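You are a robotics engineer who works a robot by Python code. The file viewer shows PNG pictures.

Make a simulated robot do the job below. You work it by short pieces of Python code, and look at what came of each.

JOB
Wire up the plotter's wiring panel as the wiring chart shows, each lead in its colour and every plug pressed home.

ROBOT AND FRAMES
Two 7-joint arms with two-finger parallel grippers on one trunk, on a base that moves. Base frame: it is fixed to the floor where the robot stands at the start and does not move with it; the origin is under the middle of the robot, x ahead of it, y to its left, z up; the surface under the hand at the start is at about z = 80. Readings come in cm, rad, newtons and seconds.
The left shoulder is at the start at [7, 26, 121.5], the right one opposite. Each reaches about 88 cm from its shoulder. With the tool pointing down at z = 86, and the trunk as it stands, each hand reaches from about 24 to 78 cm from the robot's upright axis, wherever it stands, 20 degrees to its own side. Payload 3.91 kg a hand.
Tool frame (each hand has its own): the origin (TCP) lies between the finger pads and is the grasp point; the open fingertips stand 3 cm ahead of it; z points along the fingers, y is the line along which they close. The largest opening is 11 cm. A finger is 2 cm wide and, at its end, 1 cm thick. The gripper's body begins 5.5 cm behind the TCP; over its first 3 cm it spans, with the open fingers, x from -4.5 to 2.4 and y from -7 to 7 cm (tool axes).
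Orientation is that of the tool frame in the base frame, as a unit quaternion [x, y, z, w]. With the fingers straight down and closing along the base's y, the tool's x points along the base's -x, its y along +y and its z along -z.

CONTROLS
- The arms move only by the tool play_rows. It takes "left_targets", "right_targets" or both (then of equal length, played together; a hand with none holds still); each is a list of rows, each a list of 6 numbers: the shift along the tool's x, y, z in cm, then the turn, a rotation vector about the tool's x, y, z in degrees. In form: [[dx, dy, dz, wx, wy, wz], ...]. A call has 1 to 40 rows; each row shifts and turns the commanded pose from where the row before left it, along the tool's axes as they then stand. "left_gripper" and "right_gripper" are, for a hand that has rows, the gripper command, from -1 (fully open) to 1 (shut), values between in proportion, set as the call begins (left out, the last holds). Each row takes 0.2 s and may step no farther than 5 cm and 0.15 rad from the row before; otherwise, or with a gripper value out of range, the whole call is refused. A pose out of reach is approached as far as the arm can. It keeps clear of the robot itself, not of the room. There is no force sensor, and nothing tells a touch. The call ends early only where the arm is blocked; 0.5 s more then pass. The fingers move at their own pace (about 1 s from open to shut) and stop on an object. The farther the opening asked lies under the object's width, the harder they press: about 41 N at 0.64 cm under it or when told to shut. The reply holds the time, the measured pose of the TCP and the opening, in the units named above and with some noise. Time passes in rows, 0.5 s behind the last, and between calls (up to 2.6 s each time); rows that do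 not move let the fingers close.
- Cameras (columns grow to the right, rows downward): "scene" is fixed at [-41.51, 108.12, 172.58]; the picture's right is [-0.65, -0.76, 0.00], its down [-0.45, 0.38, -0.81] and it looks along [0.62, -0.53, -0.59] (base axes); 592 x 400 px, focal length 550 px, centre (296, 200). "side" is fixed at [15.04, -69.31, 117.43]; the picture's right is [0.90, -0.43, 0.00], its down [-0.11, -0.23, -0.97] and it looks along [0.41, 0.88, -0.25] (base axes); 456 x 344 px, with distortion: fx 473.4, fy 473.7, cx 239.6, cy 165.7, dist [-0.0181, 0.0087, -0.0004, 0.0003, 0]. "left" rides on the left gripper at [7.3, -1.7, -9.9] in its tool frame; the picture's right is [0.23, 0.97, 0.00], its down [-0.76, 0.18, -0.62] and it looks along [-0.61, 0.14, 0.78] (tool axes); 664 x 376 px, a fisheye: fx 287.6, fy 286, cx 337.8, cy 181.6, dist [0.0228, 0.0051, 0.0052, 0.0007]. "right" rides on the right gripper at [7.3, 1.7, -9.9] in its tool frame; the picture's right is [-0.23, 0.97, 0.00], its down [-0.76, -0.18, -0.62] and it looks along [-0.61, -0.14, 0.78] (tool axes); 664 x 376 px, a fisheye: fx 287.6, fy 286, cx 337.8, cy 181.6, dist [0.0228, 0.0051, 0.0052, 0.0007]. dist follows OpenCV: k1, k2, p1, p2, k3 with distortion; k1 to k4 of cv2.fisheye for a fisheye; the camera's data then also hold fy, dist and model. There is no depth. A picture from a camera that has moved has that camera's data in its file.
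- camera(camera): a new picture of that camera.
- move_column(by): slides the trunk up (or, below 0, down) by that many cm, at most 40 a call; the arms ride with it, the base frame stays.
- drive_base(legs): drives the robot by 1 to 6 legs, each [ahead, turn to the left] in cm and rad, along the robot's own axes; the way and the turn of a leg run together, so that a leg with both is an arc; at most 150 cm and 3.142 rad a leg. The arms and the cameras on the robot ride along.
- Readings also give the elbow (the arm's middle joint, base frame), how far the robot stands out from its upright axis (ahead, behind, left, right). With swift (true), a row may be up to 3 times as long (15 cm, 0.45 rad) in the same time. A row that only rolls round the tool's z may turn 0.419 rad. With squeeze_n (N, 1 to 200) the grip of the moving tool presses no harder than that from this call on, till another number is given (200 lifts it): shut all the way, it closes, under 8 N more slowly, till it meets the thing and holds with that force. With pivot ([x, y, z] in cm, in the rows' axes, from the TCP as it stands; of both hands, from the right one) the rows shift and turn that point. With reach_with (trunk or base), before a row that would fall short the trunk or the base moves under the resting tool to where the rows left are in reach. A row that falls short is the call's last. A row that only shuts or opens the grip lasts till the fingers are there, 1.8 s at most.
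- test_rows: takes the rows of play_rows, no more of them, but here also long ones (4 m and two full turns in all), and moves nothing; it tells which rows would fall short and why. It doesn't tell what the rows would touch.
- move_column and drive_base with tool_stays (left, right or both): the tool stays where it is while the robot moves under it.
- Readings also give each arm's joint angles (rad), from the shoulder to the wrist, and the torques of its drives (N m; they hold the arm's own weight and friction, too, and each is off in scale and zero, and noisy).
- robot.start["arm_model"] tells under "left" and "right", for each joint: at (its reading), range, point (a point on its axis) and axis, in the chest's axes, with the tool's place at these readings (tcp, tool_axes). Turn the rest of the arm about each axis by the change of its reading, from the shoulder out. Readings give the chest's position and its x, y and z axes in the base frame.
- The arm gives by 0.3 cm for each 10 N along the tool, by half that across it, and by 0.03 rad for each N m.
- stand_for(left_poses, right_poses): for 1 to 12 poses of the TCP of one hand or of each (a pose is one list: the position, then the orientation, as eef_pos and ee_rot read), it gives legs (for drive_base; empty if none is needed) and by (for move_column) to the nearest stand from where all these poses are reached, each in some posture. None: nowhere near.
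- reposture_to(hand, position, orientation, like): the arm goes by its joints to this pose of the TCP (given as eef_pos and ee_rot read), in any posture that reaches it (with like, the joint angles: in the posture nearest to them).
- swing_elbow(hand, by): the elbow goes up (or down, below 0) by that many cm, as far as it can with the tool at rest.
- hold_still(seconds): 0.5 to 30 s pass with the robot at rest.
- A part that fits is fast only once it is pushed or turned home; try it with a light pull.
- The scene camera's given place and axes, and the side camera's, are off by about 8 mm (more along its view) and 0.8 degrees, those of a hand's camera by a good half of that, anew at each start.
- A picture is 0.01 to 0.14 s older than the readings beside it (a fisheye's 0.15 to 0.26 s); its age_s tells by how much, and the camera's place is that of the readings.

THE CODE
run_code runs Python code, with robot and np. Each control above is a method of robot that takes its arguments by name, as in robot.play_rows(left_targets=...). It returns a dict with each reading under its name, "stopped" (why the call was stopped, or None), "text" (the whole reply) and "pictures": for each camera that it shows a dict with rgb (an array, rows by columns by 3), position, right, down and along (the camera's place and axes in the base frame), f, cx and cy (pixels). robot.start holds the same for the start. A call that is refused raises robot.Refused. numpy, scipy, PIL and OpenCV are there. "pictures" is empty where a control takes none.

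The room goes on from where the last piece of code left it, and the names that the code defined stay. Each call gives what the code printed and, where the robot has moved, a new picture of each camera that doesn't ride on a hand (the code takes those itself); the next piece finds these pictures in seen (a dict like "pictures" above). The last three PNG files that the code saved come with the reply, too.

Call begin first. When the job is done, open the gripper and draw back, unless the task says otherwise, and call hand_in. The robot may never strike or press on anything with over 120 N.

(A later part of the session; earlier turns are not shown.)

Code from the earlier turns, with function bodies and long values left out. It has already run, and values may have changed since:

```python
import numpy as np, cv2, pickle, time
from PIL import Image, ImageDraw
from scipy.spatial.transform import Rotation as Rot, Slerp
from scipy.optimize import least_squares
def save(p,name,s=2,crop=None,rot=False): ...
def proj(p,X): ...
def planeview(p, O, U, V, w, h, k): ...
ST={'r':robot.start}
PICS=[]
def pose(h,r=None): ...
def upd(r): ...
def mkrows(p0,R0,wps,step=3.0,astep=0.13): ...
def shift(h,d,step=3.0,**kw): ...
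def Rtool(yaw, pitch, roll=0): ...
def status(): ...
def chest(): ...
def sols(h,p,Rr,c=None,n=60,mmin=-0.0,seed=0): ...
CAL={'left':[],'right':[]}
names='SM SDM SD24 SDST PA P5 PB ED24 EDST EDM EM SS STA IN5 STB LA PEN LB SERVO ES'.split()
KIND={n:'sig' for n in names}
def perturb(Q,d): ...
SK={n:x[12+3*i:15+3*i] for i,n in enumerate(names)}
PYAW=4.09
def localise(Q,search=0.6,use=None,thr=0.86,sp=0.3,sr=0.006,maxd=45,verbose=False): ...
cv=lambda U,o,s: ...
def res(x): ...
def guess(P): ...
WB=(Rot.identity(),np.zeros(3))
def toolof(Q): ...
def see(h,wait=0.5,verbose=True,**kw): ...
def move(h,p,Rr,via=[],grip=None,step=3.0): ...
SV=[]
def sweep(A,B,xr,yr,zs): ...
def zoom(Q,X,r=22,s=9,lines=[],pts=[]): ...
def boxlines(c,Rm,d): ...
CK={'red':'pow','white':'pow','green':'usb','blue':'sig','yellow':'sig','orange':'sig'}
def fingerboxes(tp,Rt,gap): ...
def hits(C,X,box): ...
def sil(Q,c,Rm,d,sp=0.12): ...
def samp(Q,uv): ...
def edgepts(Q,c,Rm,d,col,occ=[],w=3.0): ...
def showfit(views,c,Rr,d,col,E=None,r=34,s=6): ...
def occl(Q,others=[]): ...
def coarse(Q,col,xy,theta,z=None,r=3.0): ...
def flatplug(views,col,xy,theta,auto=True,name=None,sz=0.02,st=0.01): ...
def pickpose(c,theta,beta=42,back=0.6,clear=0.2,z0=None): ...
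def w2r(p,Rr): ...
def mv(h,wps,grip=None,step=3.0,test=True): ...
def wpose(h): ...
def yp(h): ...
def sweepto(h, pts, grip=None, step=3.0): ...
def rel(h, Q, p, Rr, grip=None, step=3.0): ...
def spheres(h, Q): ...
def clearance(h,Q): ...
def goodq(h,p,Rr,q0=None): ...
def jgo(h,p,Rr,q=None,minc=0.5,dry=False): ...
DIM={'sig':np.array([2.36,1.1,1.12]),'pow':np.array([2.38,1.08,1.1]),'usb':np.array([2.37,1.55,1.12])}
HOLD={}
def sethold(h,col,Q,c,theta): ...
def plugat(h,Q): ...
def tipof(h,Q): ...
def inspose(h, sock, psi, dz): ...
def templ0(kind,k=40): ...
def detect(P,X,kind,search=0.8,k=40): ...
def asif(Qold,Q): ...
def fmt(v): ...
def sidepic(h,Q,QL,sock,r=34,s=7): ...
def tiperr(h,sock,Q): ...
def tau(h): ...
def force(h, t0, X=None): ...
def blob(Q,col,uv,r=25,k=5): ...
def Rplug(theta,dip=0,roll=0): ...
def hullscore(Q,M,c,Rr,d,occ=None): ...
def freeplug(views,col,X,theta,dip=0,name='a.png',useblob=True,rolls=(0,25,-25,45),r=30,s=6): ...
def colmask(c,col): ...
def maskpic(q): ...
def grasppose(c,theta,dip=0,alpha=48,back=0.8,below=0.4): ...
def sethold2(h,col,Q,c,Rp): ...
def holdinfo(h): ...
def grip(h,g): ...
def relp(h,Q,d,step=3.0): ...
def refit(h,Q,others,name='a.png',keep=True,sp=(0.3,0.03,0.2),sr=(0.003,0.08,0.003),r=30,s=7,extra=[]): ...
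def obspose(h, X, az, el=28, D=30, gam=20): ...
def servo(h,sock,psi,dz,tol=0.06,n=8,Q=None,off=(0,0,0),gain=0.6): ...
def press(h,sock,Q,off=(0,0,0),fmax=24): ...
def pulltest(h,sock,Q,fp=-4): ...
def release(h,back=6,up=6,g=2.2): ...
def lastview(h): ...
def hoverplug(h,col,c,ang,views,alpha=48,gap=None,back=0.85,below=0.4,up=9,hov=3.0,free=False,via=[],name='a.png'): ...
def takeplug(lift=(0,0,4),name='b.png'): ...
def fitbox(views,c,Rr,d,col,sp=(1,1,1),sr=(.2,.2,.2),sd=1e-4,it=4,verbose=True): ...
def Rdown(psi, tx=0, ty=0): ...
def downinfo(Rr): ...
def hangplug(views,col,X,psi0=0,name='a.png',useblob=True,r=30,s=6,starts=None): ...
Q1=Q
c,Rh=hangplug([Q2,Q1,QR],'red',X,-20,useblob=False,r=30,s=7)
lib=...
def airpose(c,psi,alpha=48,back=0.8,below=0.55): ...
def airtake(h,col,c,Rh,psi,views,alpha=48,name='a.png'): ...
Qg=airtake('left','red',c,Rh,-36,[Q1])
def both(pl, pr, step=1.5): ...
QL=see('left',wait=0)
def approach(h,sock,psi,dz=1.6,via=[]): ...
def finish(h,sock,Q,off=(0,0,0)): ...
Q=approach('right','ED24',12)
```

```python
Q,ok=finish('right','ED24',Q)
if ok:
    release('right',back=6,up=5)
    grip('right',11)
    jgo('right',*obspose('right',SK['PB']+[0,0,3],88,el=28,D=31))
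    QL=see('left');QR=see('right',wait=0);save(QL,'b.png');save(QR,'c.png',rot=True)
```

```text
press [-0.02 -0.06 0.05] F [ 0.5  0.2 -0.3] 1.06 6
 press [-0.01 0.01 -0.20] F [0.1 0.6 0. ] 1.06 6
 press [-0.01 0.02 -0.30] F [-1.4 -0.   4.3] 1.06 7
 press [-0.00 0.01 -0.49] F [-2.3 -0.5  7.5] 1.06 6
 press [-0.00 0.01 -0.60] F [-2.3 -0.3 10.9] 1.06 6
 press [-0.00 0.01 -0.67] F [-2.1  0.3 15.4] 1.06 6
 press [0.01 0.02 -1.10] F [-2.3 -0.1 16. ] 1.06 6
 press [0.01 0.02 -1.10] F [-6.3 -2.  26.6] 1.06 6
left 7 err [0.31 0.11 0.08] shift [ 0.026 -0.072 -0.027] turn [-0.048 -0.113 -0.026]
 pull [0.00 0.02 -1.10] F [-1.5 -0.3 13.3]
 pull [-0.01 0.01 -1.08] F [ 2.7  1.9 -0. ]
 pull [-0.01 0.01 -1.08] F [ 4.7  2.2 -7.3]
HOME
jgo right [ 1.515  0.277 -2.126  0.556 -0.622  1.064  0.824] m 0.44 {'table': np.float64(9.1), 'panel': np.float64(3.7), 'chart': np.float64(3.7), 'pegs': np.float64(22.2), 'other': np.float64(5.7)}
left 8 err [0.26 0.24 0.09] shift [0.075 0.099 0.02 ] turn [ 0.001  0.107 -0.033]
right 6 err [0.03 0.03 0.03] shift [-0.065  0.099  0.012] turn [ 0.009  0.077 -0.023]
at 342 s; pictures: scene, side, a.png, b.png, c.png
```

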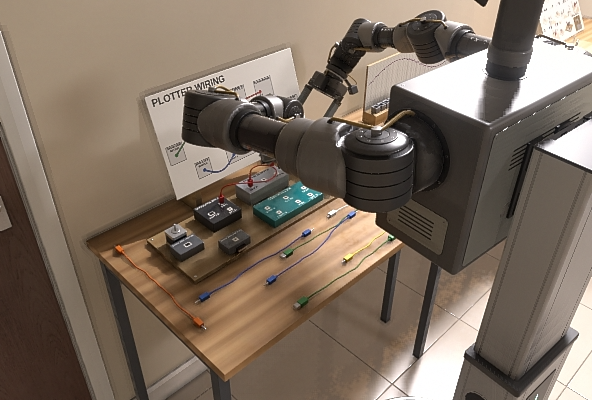

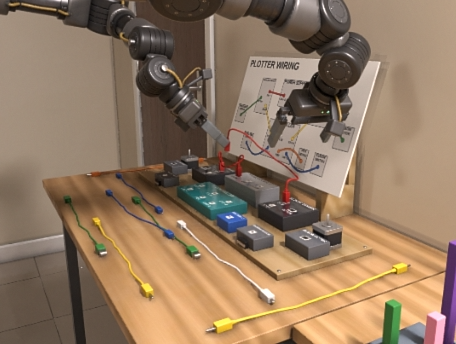

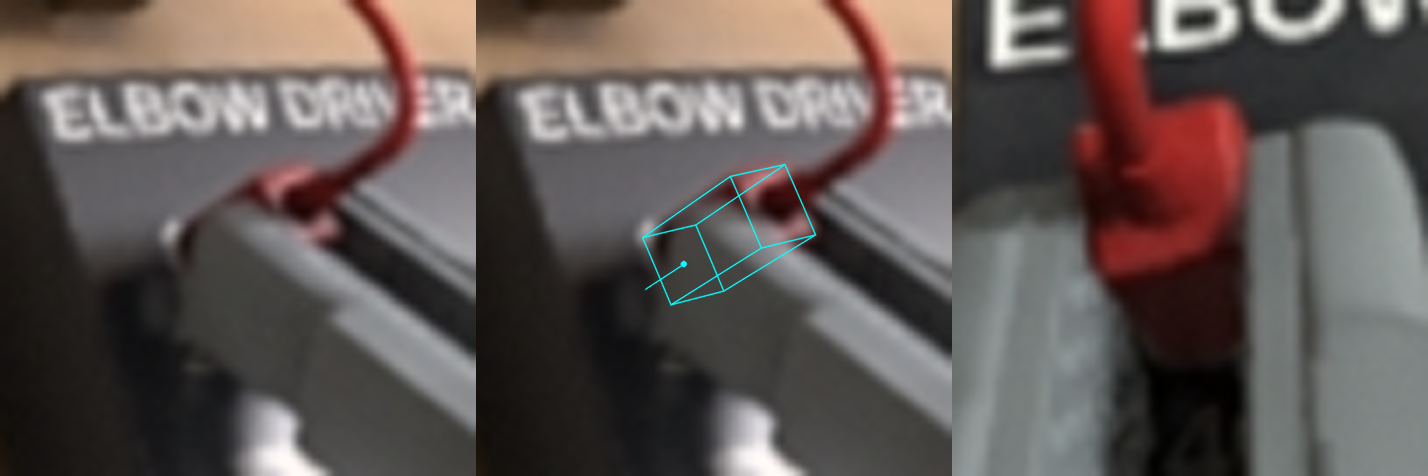

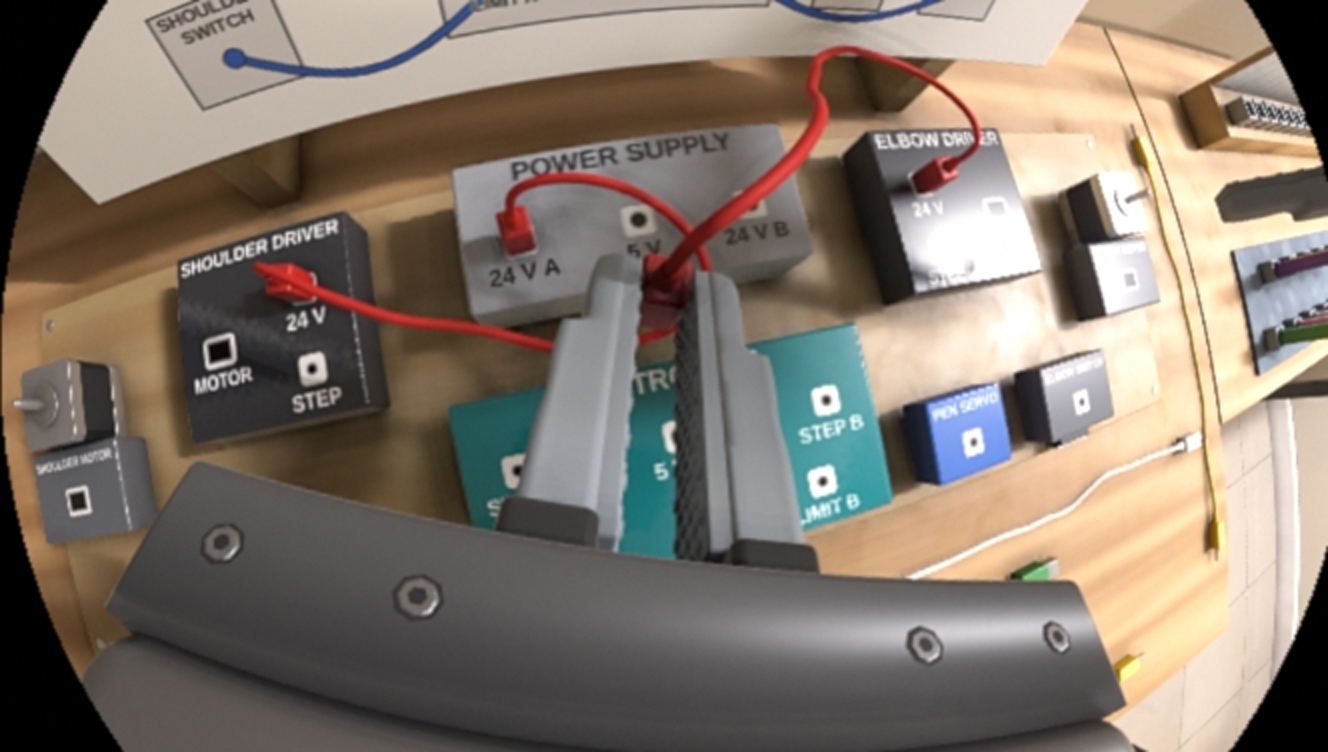

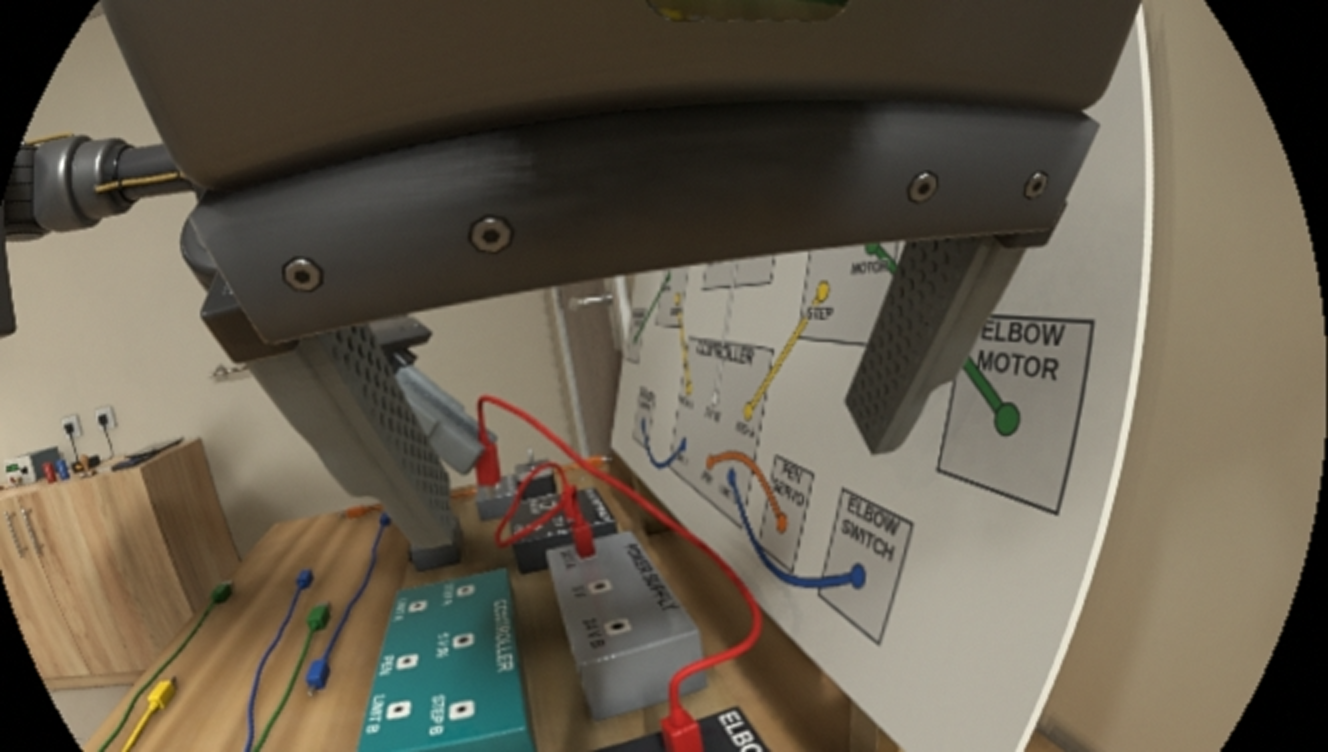

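```python
refit('left',QL,[QR],name='c.png',extra=[HOLD['left']['Qu']])
shift('right',[-3,-3,1])
p,Rr=inspose('left','PB',-8,6)
Q=approach('left','PB',-8,via=[(p+[-1,0,0],Rr)])
```

```text
fit n [5, 40, 10] med 0.13 dpos [0.28 -0.01 -0.16] drot [ 0.  -1.2  0. ] sig [0.02 0.03 0.01] [0.2 0.6 0.2]
hold [-0.16 -0.01 3.39] alpha 51.0 back 1.19 below 0.37, finger to face 0.83
left 2 err [0. 0.] shift [-0.011  0.059  0.047] turn [ 0.066  0.003 -0.004]
right 4 err [0.08 0.06 0.04] shift [-0.028  0.106 -0.   ] turn [0.175 0.094 0.039]
fit n [9, 28] med 0.18 dpos [0.04 -0.00 0.00] drot [0.  0.8 0. ] sig [0.03 0.02 0.02] [0.2 0.8 0.2]
hold [-0.19 -0.02 3.42] alpha 50.3 back 1.23 below 0.39, finger to face 0.89
 servo [0.02 -0.04 -1.36] 1.0 deg 2
 servo [-0.06 -0.03 0.08] 0.2 deg 1
Traceback (most recent call last):
  File "code62", line 5, in <module>
    Q=approach('left','PB',-8,via=[(p+[-1,0,0],Rr)])
  File "code60", line 6, in approach
    Q=servo(h,sock,psi,0.35,Q=Q);QO=see(o,wait=0);save(sidepic(h,Q,QO,sock),'a.png',1);return Q
Exception: too few sockets seen
at 347 s; pictures: scene, side, c.png, b.png
```

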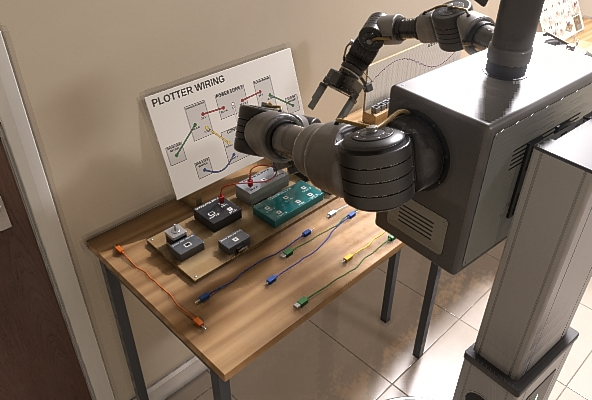

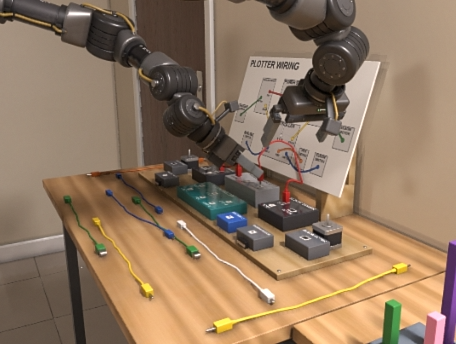

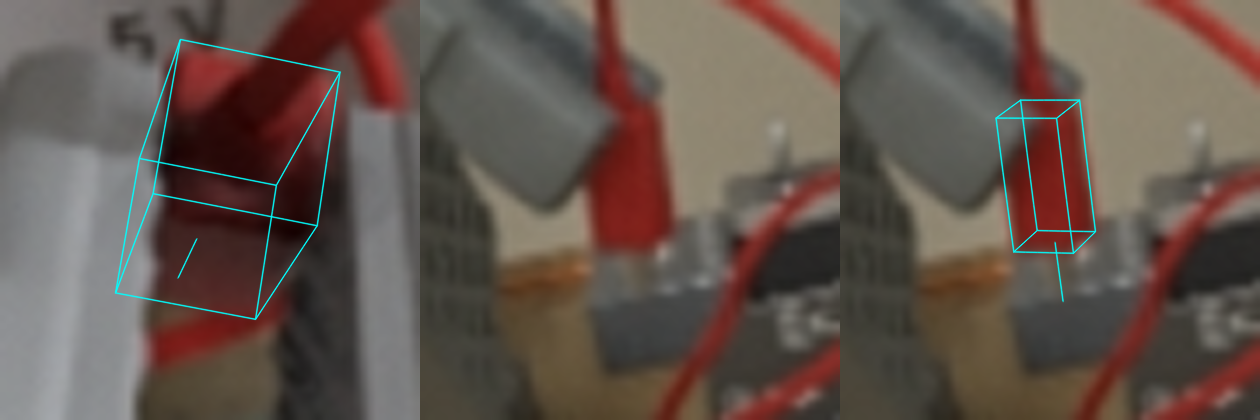

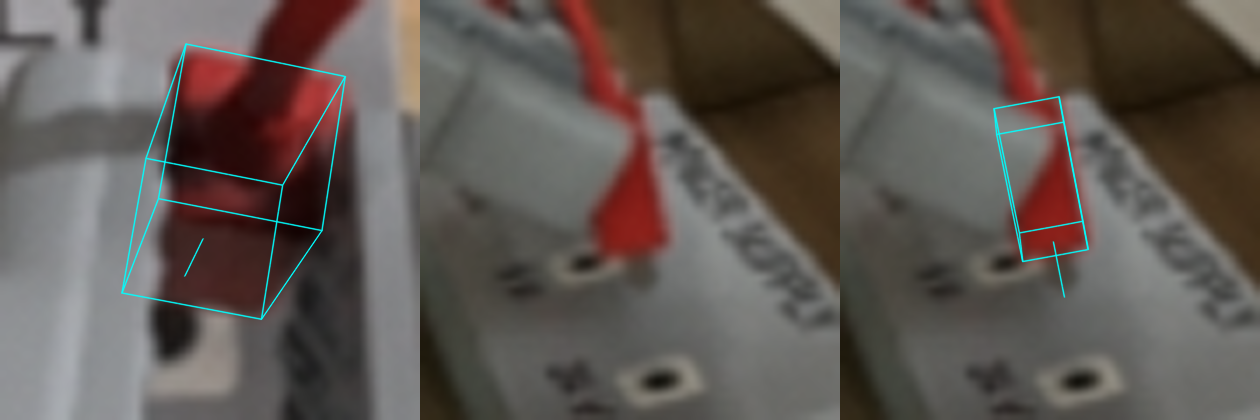

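```python
EU=np.array([np.cos(np.radians(PYAW)),np.sin(np.radians(PYAW)),0]);EV=np.array([-EU[1],EU[0],0])
def p2w(u,v,z): 
    X=SK['P5']+np.multiply.outer(u,EU)+np.multiply.outer(v,EV);X[...,2]=z;return X
CV=[localise(guess(P)) for h in CAL for P in CAL[h]]+[localise(guess(q['raw'])) for q in SV]
BOX={'SM':('SM',4,4.5),'SD':('SD24',0,0),'PS':('P5',0,0),'ED':('ED24',0,0),'EM':('EM',0,0),'SS':('SS',0,0),'CT':('IN5',0,0),'SV':('SERVO',0,0),'ES':('ES',0,0)}
RECT={'SM':(-10,-4,27.5,35.5),'SD':(-6.5,3.5,12.5,23),'PS':(-4,4,-8.5,8.5),'ED':(-6.5,3.5,-23,-12.5),'EM':(-10,-4,-35.5,-27.5),'SS':(-16,-10,17.5,25.5),'CT':(-15.5,-6,-10,10),'SV':(-16,-10,-18,-12),'ES':(-16,-10,-28,-20)}
MOS={};k=40
for b,(u0,u1,v0,v1) in RECT.items():
    z=SK[BOX[b][0]][2];nv,nu=int((v1-v0)*k),int((u1-u0)*k)
    vv,uu=np.meshgrid(v1-np.arange(nv)/k,u1-np.arange(nu)/k);X=p2w(uu,vv,z);Xc=X[nu//2,nv//2];L=[]
    for q in CV:
        d=q['position']-Xc;dist=np.linalg.norm(d);sc=dist/(d[2]/dist)
        if q['nobs']<4: continue
        uv=proj(q,X).astype(np.float32);im=cv2.remap(np.ascontiguousarray(q['rgb']),uv[...,0],uv[...,1],cv2.INTER_CUBIC).astype(np.float32).min(2)
        bad=(uv[...,0]<3)|(uv[...,0]>660)|(uv[...,1]<3)|(uv[...,1]>372)|(np.hypot(uv[...,0]-337.8,uv[...,1]-181.6)>320)
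        tp,Rt=toolof(q);bx=[(c_,R_,d_+0.5) for c_,R_,d_ in occl(q)]+[(tp+Rt.apply([0,0,-10]),Rt.as_matrix(),np.array([6,15,9]))]
        for o in bx: bad|=hits(q['position'],X,o)
        im[bad]=np.nan
        if np.isnan(im).mean()<0.7: L.append((sc,im))
    L.sort(key=lambda a:a[0]);S_=np.array([a[1] for a in L]);keep=np.cumsum(~np.isnan(S_),0)<=5;S_[~keep]=np.nan
    MOS[b]=np.nan_to_num(np.nanmedian(S_,0));print(b,len(L),[round(a[0]) for a in L[:6]])
W=np.zeros((20*20+20,72*20),np.uint8)
for b,(u0,u1,v0,v1) in RECT.items():
    m=cv2.resize(MOS[b],None,fx=.5,fy=.5,interpolation=cv2.INTER_AREA);j,i=int((4-u1)*20),int((36-v1)*20);W[j:j+m.shape[0],i:i+m.shape[1]]=m
Image.fromarray(W).save('a.png')
```

```text
SM 15 [22, 32, 33, 38, 43, 46]
SD 19 [20, 21, 21, 25, 26, 28]
PS 23 [22, 24, 24, 25, 26, 26]
ED 22 [22, 23, 25, 26, 30, 33]
EM 17 [23, 37, 40, 41, 46, 62]
SS 12 [19, 22, 25, 29, 33, 41]
CT 21 [20, 20, 22, 24, 25, 26]
SV 14 [20, 23, 27, 35, 40, 43]
ES 15 [15, 24, 30, 34, 35, 38]
at 347 s; pictures: a.png
```

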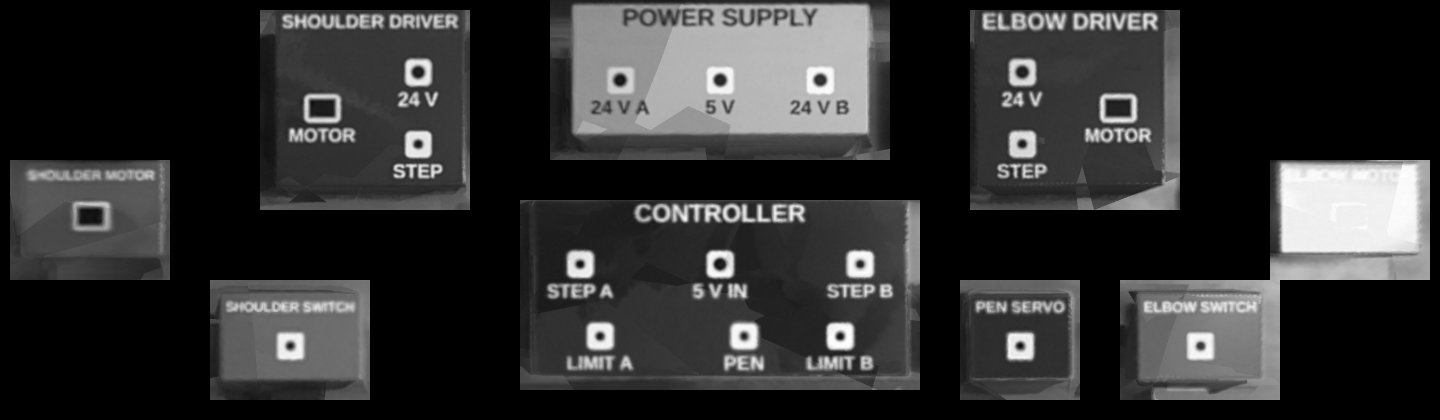

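```python
b='EM';u0,u1,v0,v1=RECT[b];vv,uu=np.meshgrid(v1-np.arange(MOS[b].shape[1])/40,u1-np.arange(MOS[b].shape[0])/40);q=localise(guess(PICS[24]))
uv=proj(q,p2w(uu,vv,SK['EM'][2])).astype(np.float32);MOS[b]=cv2.remap(np.ascontiguousarray(q['rgb']),uv[...,0],uv[...,1],cv2.INTER_CUBIC).astype(np.float32).min(2)
LAB=[('SD',282,458,21,3),('SD',396,440,99,1),('SD',287,357,135,1),('SD',391,445,171,1),('PS',620,820,17,4),('PS',588,652,107,1),('PS',702,738,107,1),('PS',788,852,107,1),
('ED',982,1158,21,3),('ED',1000,1044,99,1),('ED',1083,1153,135,1),('ED',995,1049,171,1),('SM',27,155,175,2),('EM',1285,1408,175,2),('SS',226,355,307,2),('SV',976,1064,307,1),('ES',1144,1257,307,2),
('CT',633,807,213,3),('CT',545,615,291,1),('CT',690,750,291,1),('CT',825,895,291,1),('CT',565,635,363,1),('CT',721,767,363,1),('CT',805,875,363,1)]
LM=[]
for b,i0,i1,j,n in LAB:
    u0,u1,v0,v1=RECT[b];w=(i1-i0)/n
    for t in range(n):
        v=36-(i0+w*(t+.5))/20;u=4-j/20;ic,jc=int(round((v1-v)*40)),int(round((u1-u)*40));hw=int(w);hh=19
        M=np.pad(MOS[b],30,mode='edge');T=M[jc+30-hh-15:jc+30+hh+16,ic+30-hw-15:ic+30+hw+16].astype(np.float32)
        LM.append(dict(X=p2w(np.array(u1-jc/40),np.array(v1-ic/40),SK[BOX[b][0]][2]),T=T,name=b+str(len(LM))))
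lib = r'''
def detlm(P,lm,search=0.3,k=40):
    X=lm['X'];uv=proj(P,X)
    if not(12<uv[0]<652 and 6<uv[1]<370): return None
    J=np.stack([proj(P,X-EV/k)-uv,proj(P,X-EU/k)-uv],1);Si=J.T@J/0.6**2
    a=np.stack(np.meshgrid(np.arange(-15,16),np.arange(-15,16)),-1);Kn=np.exp(-0.5*((a@Si)*a).sum(-1)).astype(np.float32)
    T=cv2.filter2D(lm['T'],-1,Kn/Kn.sum())[15:-15,15:-15];m=int(search*k);ny,nx=T.shape[0]+2*m,T.shape[1]+2*m
    g=planeview(P,X+EU*(ny-1)/2/k+EV*(nx-1)/2/k,-EV,-EU,(nx+.01)/k,(ny+.01)/k,k).astype(np.float32).min(2)
    M=cv2.matchTemplate(g,T,cv2.TM_CCOEFF_NORMED);j,i=np.unravel_index(M.argmax(),M.shape)
    if not(0<i<M.shape[1]-1 and 0<j<M.shape[0]-1): return None
    di=0.5*(M[j,i-1]-M[j,i+1])/(M[j,i-1]-2*M[j,i]+M[j,i+1]);dj=0.5*(M[j-1,i]-M[j+1,i])/(M[j-1,i]-2*M[j,i]+M[j+1,i])
    return proj(P,X-EV*(i+di-m)/k-EU*(j+dj-m)/k),float(M[j,i])
USED=set()
def localise(Q,search=0.5,thr=0.86,sp=0.3,sr=0.006,maxd=55,verbose=False):
    Q0=Q;d=np.zeros(6);obs=[]
    def vis(X,lo):
        v=X-Q['position'];dist=np.linalg.norm(v);return dist<maxd and -v[2]/dist>lo
    for s_ in(search,0.2):
        obs=[]
        for n in names:
            if n in USED or not vis(SK[n],0.25): continue
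            r=detect(Q,SK[n],KIND[n],s_)
            if r and r[1]>thr: obs.append((n,r[0],SK[n],0.09))
        for lm in LM:
            if not vis(lm['X'],0.3): continue
            r=detlm(Q,lm,s_)
            if r and r[1]>0.8: obs.append((lm['name'],r[0],lm['X'],0.14))
        if not obs: break
        X=np.array([o[2] for o in obs]);U=np.array([o[1] for o in obs]);sg=np.array([o[3] for o in obs])[:,None];sc=6 if s_>0.25 else 2
        def f(d):
            r=((proj(perturb(Q0,d),X)-U)/sg).ravel();return np.r_[np.sign(r)*sc*np.sqrt(np.log1p((r/sc)**2)),d[:3]/sp,d[3:]/sr]
        if s_>0.25: d=least_squares(lambda d:np.r_[(proj(perturb(Q0,d),X)-U).ravel()/0.3,d[:3]/sp,d[3:]/sr],d,loss='soft_l1').x
        d=least_squares(f,d,x_scale=[1,1,1,.05,.05,.05]).x;Q=perturb(Q0,d)
    Q=dict(Q);Q['nobs']=0;Q['d']=d
    if obs:
        e=np.linalg.norm(proj(Q,X)-U,axis=1);Q['err']=e;Q['used']=[o[0] for o in obs];Q['nobs']=int((e<0.4).sum())
        if verbose: print(Q['cam'],Q['nobs'],'of',len(obs),'med %.2f'%np.median(e),'shift',fmt(d[:3]),'turn',fmt(np.degrees(d[3:])))
    elif verbose: print(Q['cam'],'no marks seen')
    return Q
'''
open('lib27.py','w').write(lib); exec(lib)
USED|={'PA','SD24','ED24'}
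t=time.time();Q=see('left');print(time.time()-t,Q['used']);QR=see('right',wait=0)
refit('left',Q,[QR],name='b.png')
Q=servo('left','PB',-8,0.35,Q=Q);QR=see('right',wait=0);save(sidepic('left',Q,QR,'PB'),'a.png',1);save(Q,'c.png')
```

```text
left 14 of 15 med 0.13 shift [0.04 -0.06 0.06] turn [0.03 -0.04 -0.00]
3.0568203926086426 ['EM', 'SD1', 'SD2', 'SD3', 'SD5', 'PS6', 'PS7', 'PS8', 'PS9', 'PS10', 'ED13', 'ED14', 'EM21', 'EM22', 'ES27']
right 21 of 21 med 0.08 shift [-0.08 0.10 0.02] turn [0.14 0.00 -0.06]
fit n [9, 24] med 0.19 dpos [0.00 -0.00 -0.00] drot [-0.   0.2 -0. ] sig [0.03 0.02 0.02] [0.2 0.9 0.2]
hold [-0.19 -0.02 3.42] alpha 50.1 back 1.23 below 0.39, finger to face 0.90
 servo [-0.08 -0.01 0.04] 0.2 deg 14
 servo [0.04 0.01 0.07] 0.2 deg 14
right 21 of 21 med 0.07 shift [-0.08 0.10 0.01] turn [0.14 0.01 -0.05]
at 349 s; pictures: scene, side, b.png, a.png, c.png
```

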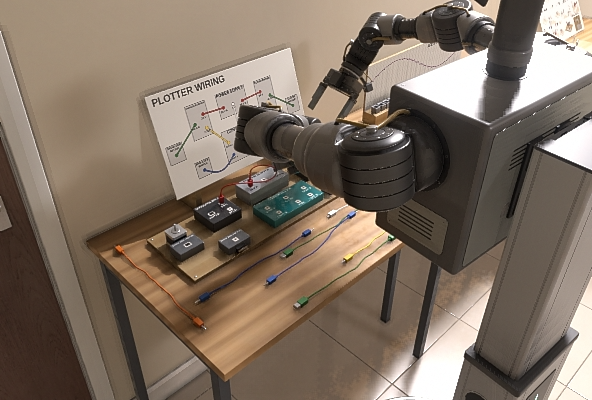

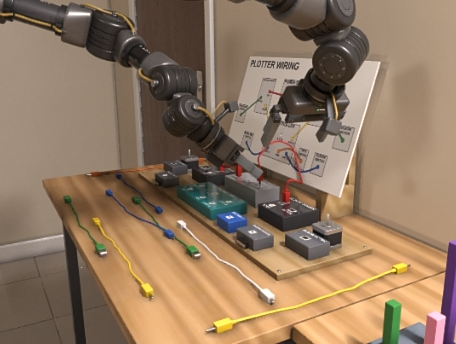

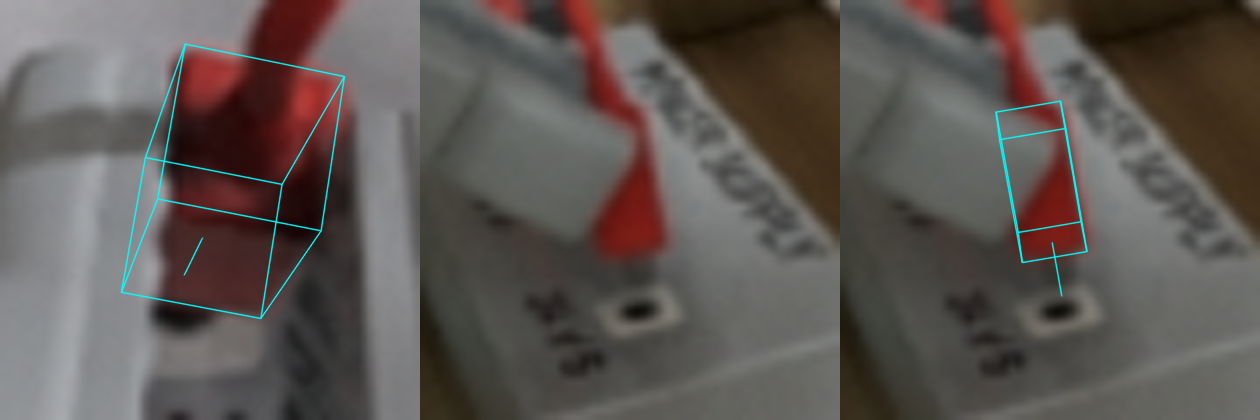

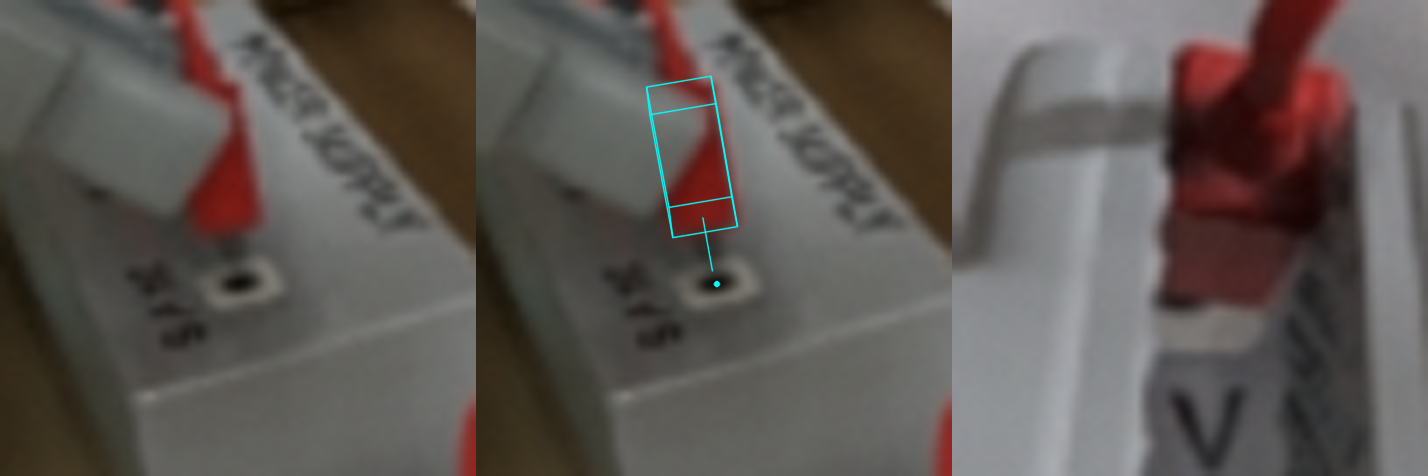

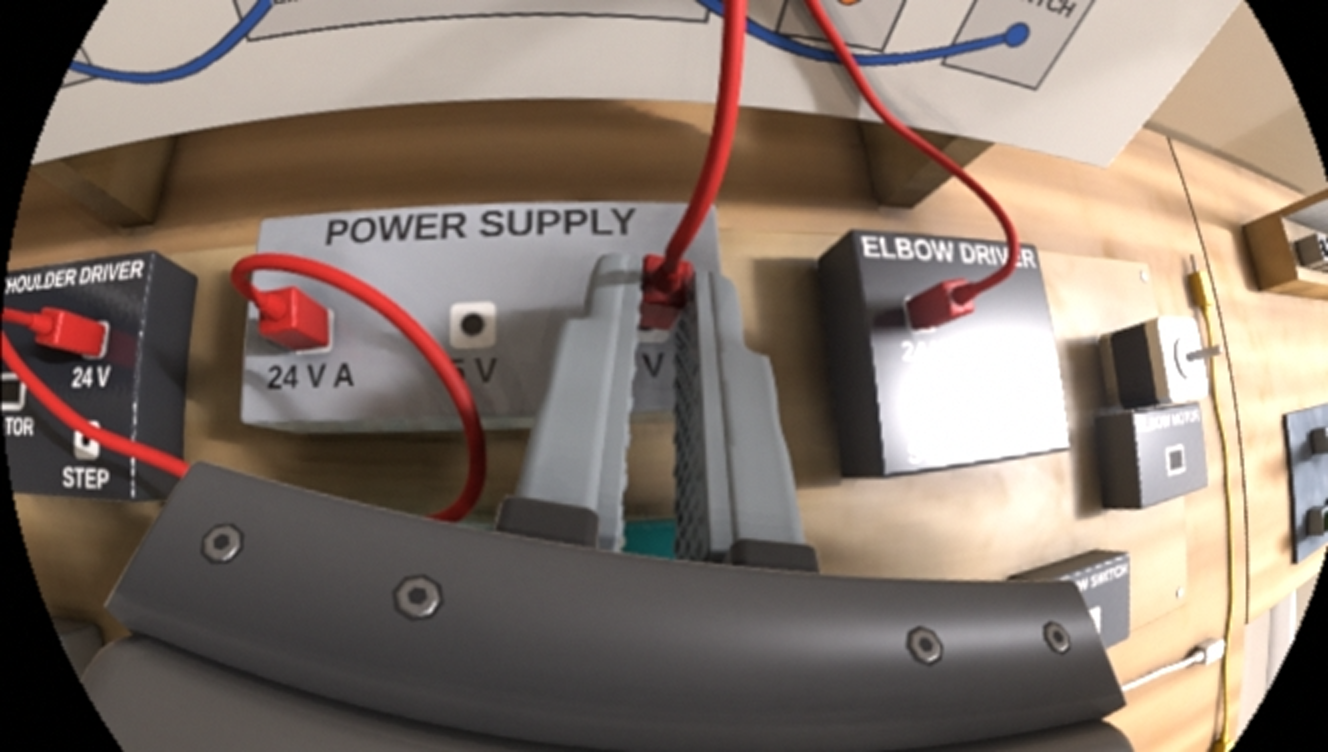

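```python
Q,ok=finish('left','PB',Q)
if ok:
    USED.add('PB');release('left',back=4.5,up=8)
    grip('left',11)
    jgo('right',[50,2,102],Rtool(176,-30))
    mv('left',[([54,34,101],Rtool(176,-40))])
    QL=see('left');QR=see('right',wait=0);save(QL,'b.png');save(QR,'c.png')
```

```text
press [-0.01 -0.04 0.12] F [-0.5  0.5 -0.1] 1.03 14
 press [-0.02 0.02 -0.15] F [-1.8 -0.3  1.4] 1.03 15
 press [-0.02 0.01 -0.29] F [-2.   1.   3.9] 1.03 14
 press [-0.02 0.01 -0.49] F [-1.1  0.8  6.2] 1.03 14
 press [-0.02 0.01 -0.62] F [-2.6  1.3 11.5] 1.03 14
 press [-0.01 0.01 -0.99] F [0.6 0.1 9. ] 1.03 16
 press [-0.00 0.01 -1.09] F [-4.1  2.8 15.6] 1.03 16
 press [-0.00 0.00 -1.09] F [-1.1  1.1 19.9] 1.03 15
right 18 of 19 med 0.08 shift [-0.13 0.05 -0.07] turn [0.07 -0.00 -0.13]
 pull [-0.01 0.01 -1.09] F [-1.6  0.7 11.1]
 pull [-0.01 0.01 -1.09] F [ 0.1 -2.2  2. ]
 pull [-0.02 0.01 -1.09] F [ 2.4 -2.6 -3.8]
 pull [-0.02 0.01 -1.09] F [ 4.3 -3.3 -7.8]
HOME
jgo right [ 1.782  0.662 -2.092  2.025 -1.037 -0.529 -0.224] m 0.43 {'table': np.float64(14.6), 'panel': np.float64(9.2), 'chart': np.float64(7.3), 'pegs': np.float64(20.2), 'other': np.float64(8.1)}
left 33 of 33 med 0.09 shift [-0.06 0.04 0.05] turn [-0.00 -0.11 0.03]
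right 34 of 34 med 0.06 shift [-0.04 0.10 0.06] turn [0.06 -0.00 0.02]
at 370 s; pictures: scene, side, a.png, b.png, c.png
```

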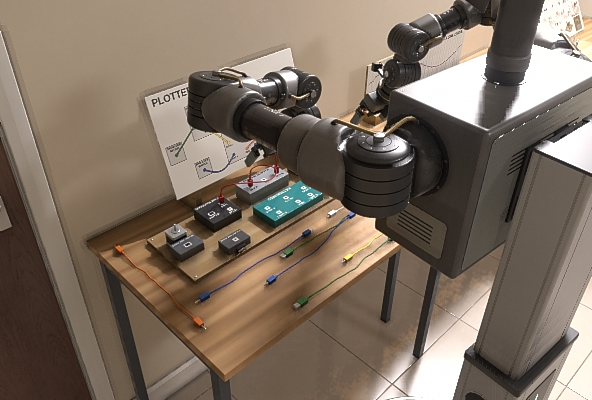

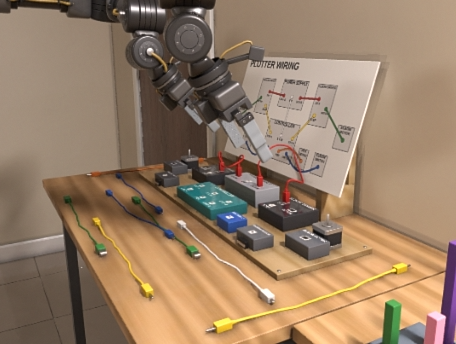

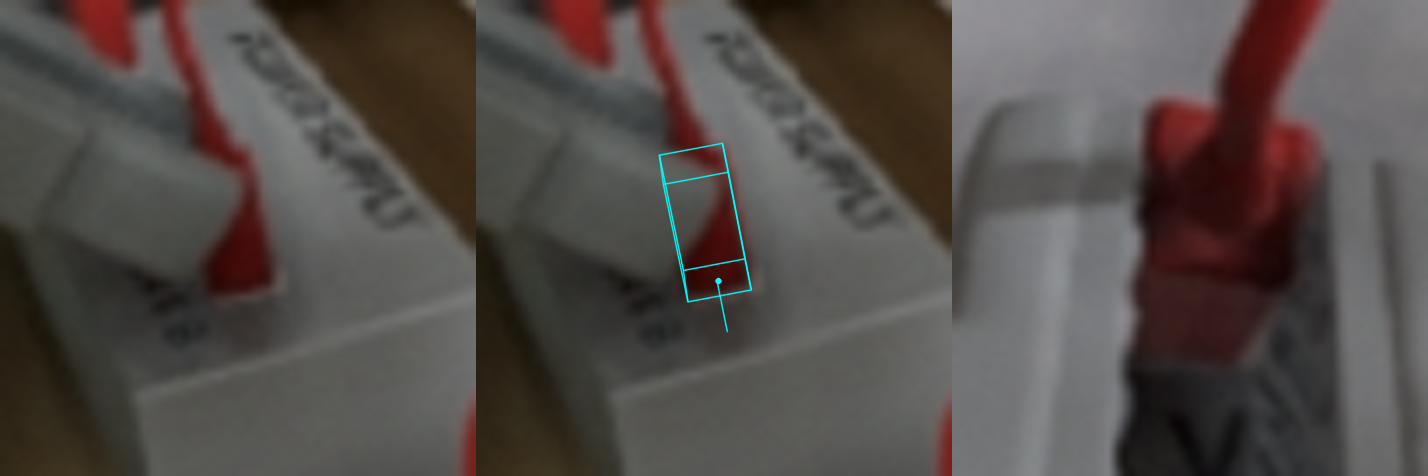

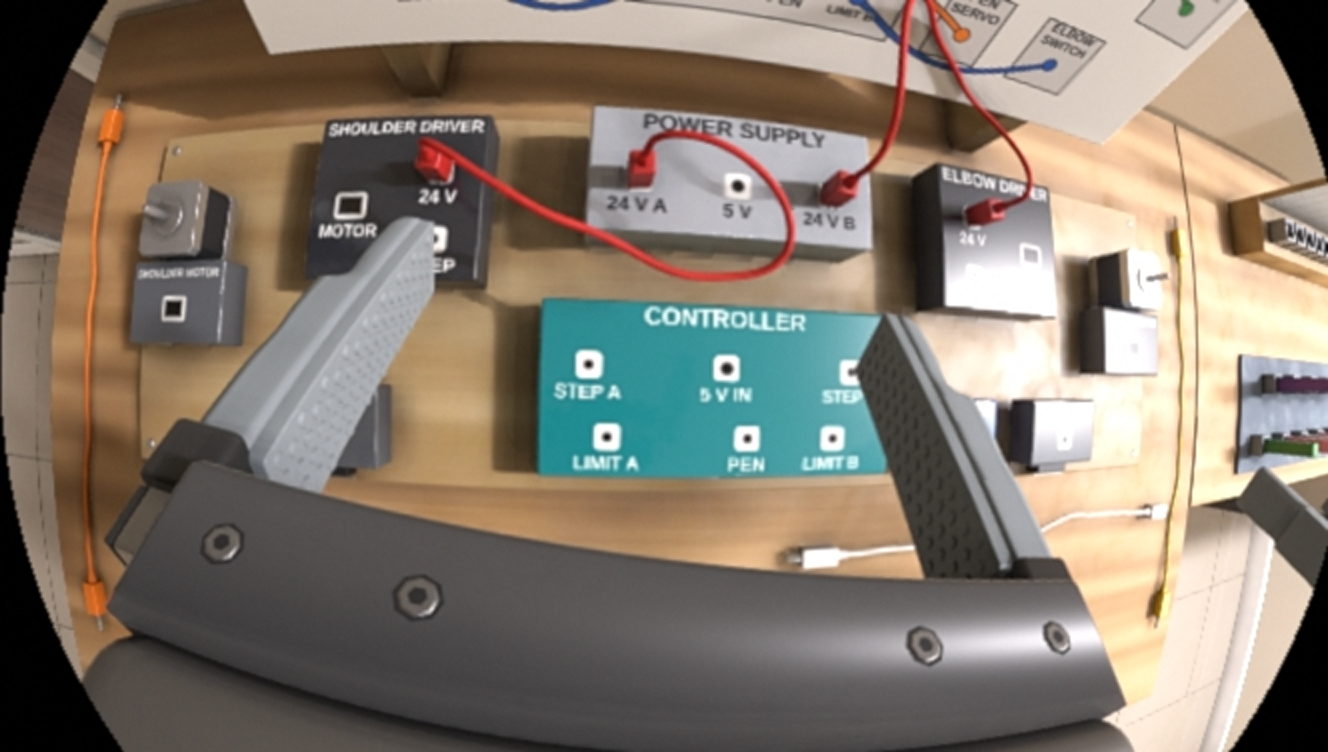

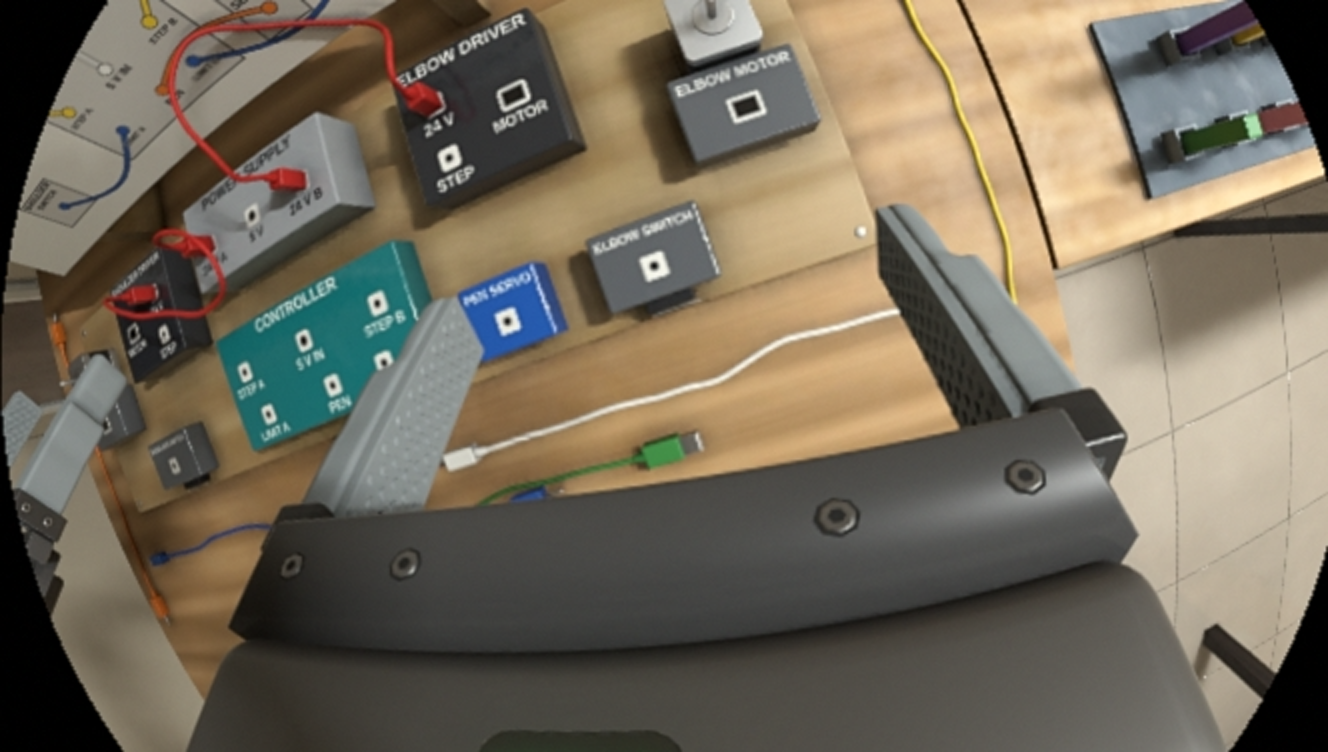

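```python
lib = r'''
def rebase():
    global WB
    for search in(1.2,0.4):
        D=[];Y=[];Ps=[]
        for h in('left','right'):
            Q=see(h,wait=0.5 if h=='left' else 0,search=search,sp=1.0,sr=0.02)
            if Q['nobs']>=8: D.append(Q['d'][:3]);Y.append(Q['d'][5]);Ps.append(Q['position']-Q['d'][:3])
        A=Rot.from_euler('z',np.mean(Y));P0=np.mean(Ps,0);d=np.mean(D,0);d[2]=0
        WB=(A*WB[0],A.apply(WB[1]-P0)+P0+d)
    print('WB',np.degrees(WB[0].as_rotvec()),WB[1])
def turnbase(deg):
    cur=ST['r']['robot x, y, heading'][2];upd(robot.drive_base(legs=[[0,float(np.radians(deg)-cur)]]));print(ST['r']['robot x, y, heading']);rebase()
'''
open('lib28.py','w').write(lib); exec(lib)
cc,C0=chest()
for hd in (15,20,25):
    C=Rot.from_euler('z',hd,degrees=True)
    for h,p,Rr in(('right',[58.8,48.8,87.8],Rtool(184,-48)),('left',[52.6,60,87.3],Rtool(184,-48)),('right',[24.6,47.5,83.2],Rtool(94,42)),('right',[50,42,120],Rtool(185,-25))):
        s_=sols(h,C.inv().apply(np.array(p)-cc),C.inv()*Rr,np.zeros(3));print(hd,h,p,[(x[0].round(2).tolist(),round(x[1],2)) for x in s_[:1]])
turnbase(20);status()
```

```text
15 right [58.8, 48.8, 87.8] [([0.93, -0.05, -1.37, 1.04, -0.2, -1.25, -1.47], np.float64(0.35))]
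15 left [52.6, 60, 87.3] [([0.9, 0.51, -1.4, 1.57, -0.29, -0.91, -1.6], np.float64(0.92))]
15 right [24.6, 47.5, 83.2] [([0.72, 0.26, -1.52, 1.84, -0.59, -0.7, 1.02], np.float64(0.66))]
15 right [50, 42, 120] [([2.27, -0.07, -2.11, 1.66, -1.07, 0.23, 0.29], np.float64(0.33))]
20 right [58.8, 48.8, 87.8] [([0.94, 0.07, -1.35, 1.16, -0.34, -1.31, -1.29], np.float64(0.47))]
20 left [52.6, 60, 87.3] [([0.94, 0.4, -1.43, 1.47, -0.31, -0.86, -1.61], np.float64(0.8))]
20 right [24.6, 47.5, 83.2] [([0.64, 0.34, -1.44, 1.9, -0.59, -0.75, 0.99], np.float64(0.62))]
20 right [50, 42, 120] [([2.3, 0.02, -2.15, 1.76, -1.07, 0.21, 0.36], np.float64(0.39))]
25 right [58.8, 48.8, 87.8] [([0.92, 0.18, -1.31, 1.27, -0.42, -1.37, -1.2], np.float64(0.59))]
25 left [52.6, 60, 87.3] [([0.98, 0.28, -1.48, 1.37, -0.32, -0.8, -1.63], np.float64(0.69))]
25 right [24.6, 47.5, 83.2] [([0.2, 0.26, -0.82, 1.94, -0.9, -0.9, 0.7], np.float64(0.57))]
25 right [50, 42, 120] [([2.32, 0.11, -2.18, 1.86, -1.09, 0.19, 0.42], np.float64(0.38))]
[-5.65, 29.43, 0.353]
left 21 of 22 med 0.10 shift [0.13 0.08 -0.06] turn [0.02 -0.06 -0.03]
right 42 of 42 med 0.09 shift [-0.11 0.04 -0.04] turn [0.06 -0.05 0.03]
left 20 of 21 med 0.10 shift [0.13 -0.01 -0.06] turn [0.04 -0.06 -0.03]
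right 42 of 42 med 0.09 shift [-0.11 -0.06 -0.05] turn [0.07 -0.04 0.03]
WB [ 0.     0.    -0.002] [0.017 0.027 0.   ]
left [ 48.55  55.13 101.17] z [ 0.618  0.185 -0.764] x [0.732 0.219 0.646] gap 10.96 q [1.545, 0.161, -1.77, 1.723, -1.306, -0.756, -0.108] elb [25.99, 72.36, 128.06]
right [ 56.37  23.72 102.04] z [ 0.478  0.147 -0.866] x [0.828 0.251 0.5  ] gap 10.99 q [1.778, 0.677, -2.044, 2.037, -1.084, -0.518, -0.22] elb [46.29, -1.77, 134.83]
t 373.4 chest [-5.61, 29.62, 129.66] base [-5.65, 29.43, 0.353]
at 373 s; pictures: scene, side
```

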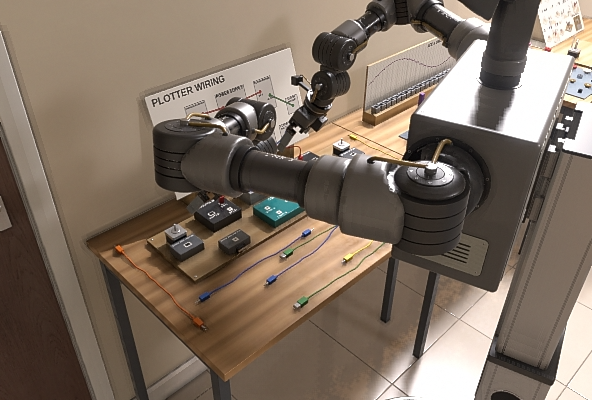

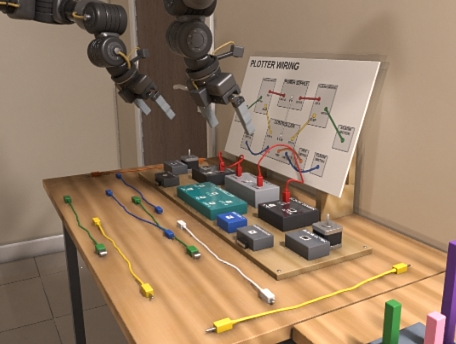

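```python
jgo('left',[50,70,102],Rtool(200,-20))
jgo('right',[42,30,102],Rtool(160,-5))
jgo('right',[29,46,95],Rtool(130,5))
Qt=see('right');save(Qt,'c.png')
c,th=flatplug([Qt],'green',(24.5,49.5),94,name='b.png')
Q=hoverplug('right','green',c,(th,0,0),[Qt])
```

```text
jgo left [ 1.768  0.323 -2.068  1.428 -1.009 -0.068 -0.456] m 0.46 {'table': np.float64(16.8), 'panel': np.float64(11.4), 'chart': np.float64(19.4), 'pegs': np.float64(75.3), 'other': np.float64(16.7)}
jgo right [ 1.931  0.296 -2.158  2.114 -1.06   0.009  0.867] m 0.40 {'table': np.float64(18.1), 'panel': np.float64(12.7), 'chart': np.float64(15.0), 'pegs': np.float64(40.5), 'other': np.float64(24.5)}
jgo right [ 1.66  -0.102 -1.996  1.869 -1.043 -0.041  1.598] m 0.30 {'table': np.float64(11.3), 'panel': np.float64(13.2), 'chart': np.float64(27.2), 'pegs': np.float64(52.2), 'other': np.float64(15.0)}
right 5 of 5 med 0.09 shift [-0.12 0.04 0.06] turn [-0.11 -0.13 -0.06]
fit n [63] med 0.20 dpos [0.17 0.05 -0.00] drot [ 0.3  0.1 -3.2] sig [0.02 0.01 0.02] [0.6 0.6 1. ]
plug [24.38  49.012 80.717] theta 95.0 rise -0.1
jgo right [ 1.032  0.318 -1.696  2.118 -0.671 -0.774  1.498] m 0.40 {'table': np.float64(9.0), 'panel': np.float64(18.0), 'chart': np.float64(26.3), 'pegs': np.float64(35.3), 'other': np.float64(15.0)}
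right no marks seen
fit n [39, 63] med 0.17 dpos [0.19 0.11 -0.34] drot [-0.1  0.2 -1.5] sig [0.02 0.01 0.02] [0.5 0.6 0.6]
plug [24.25 49.19 80.38] [93.5  0.2 -0.1]
at 383 s; pictures: scene, side, c.png, b.png, a.png
```

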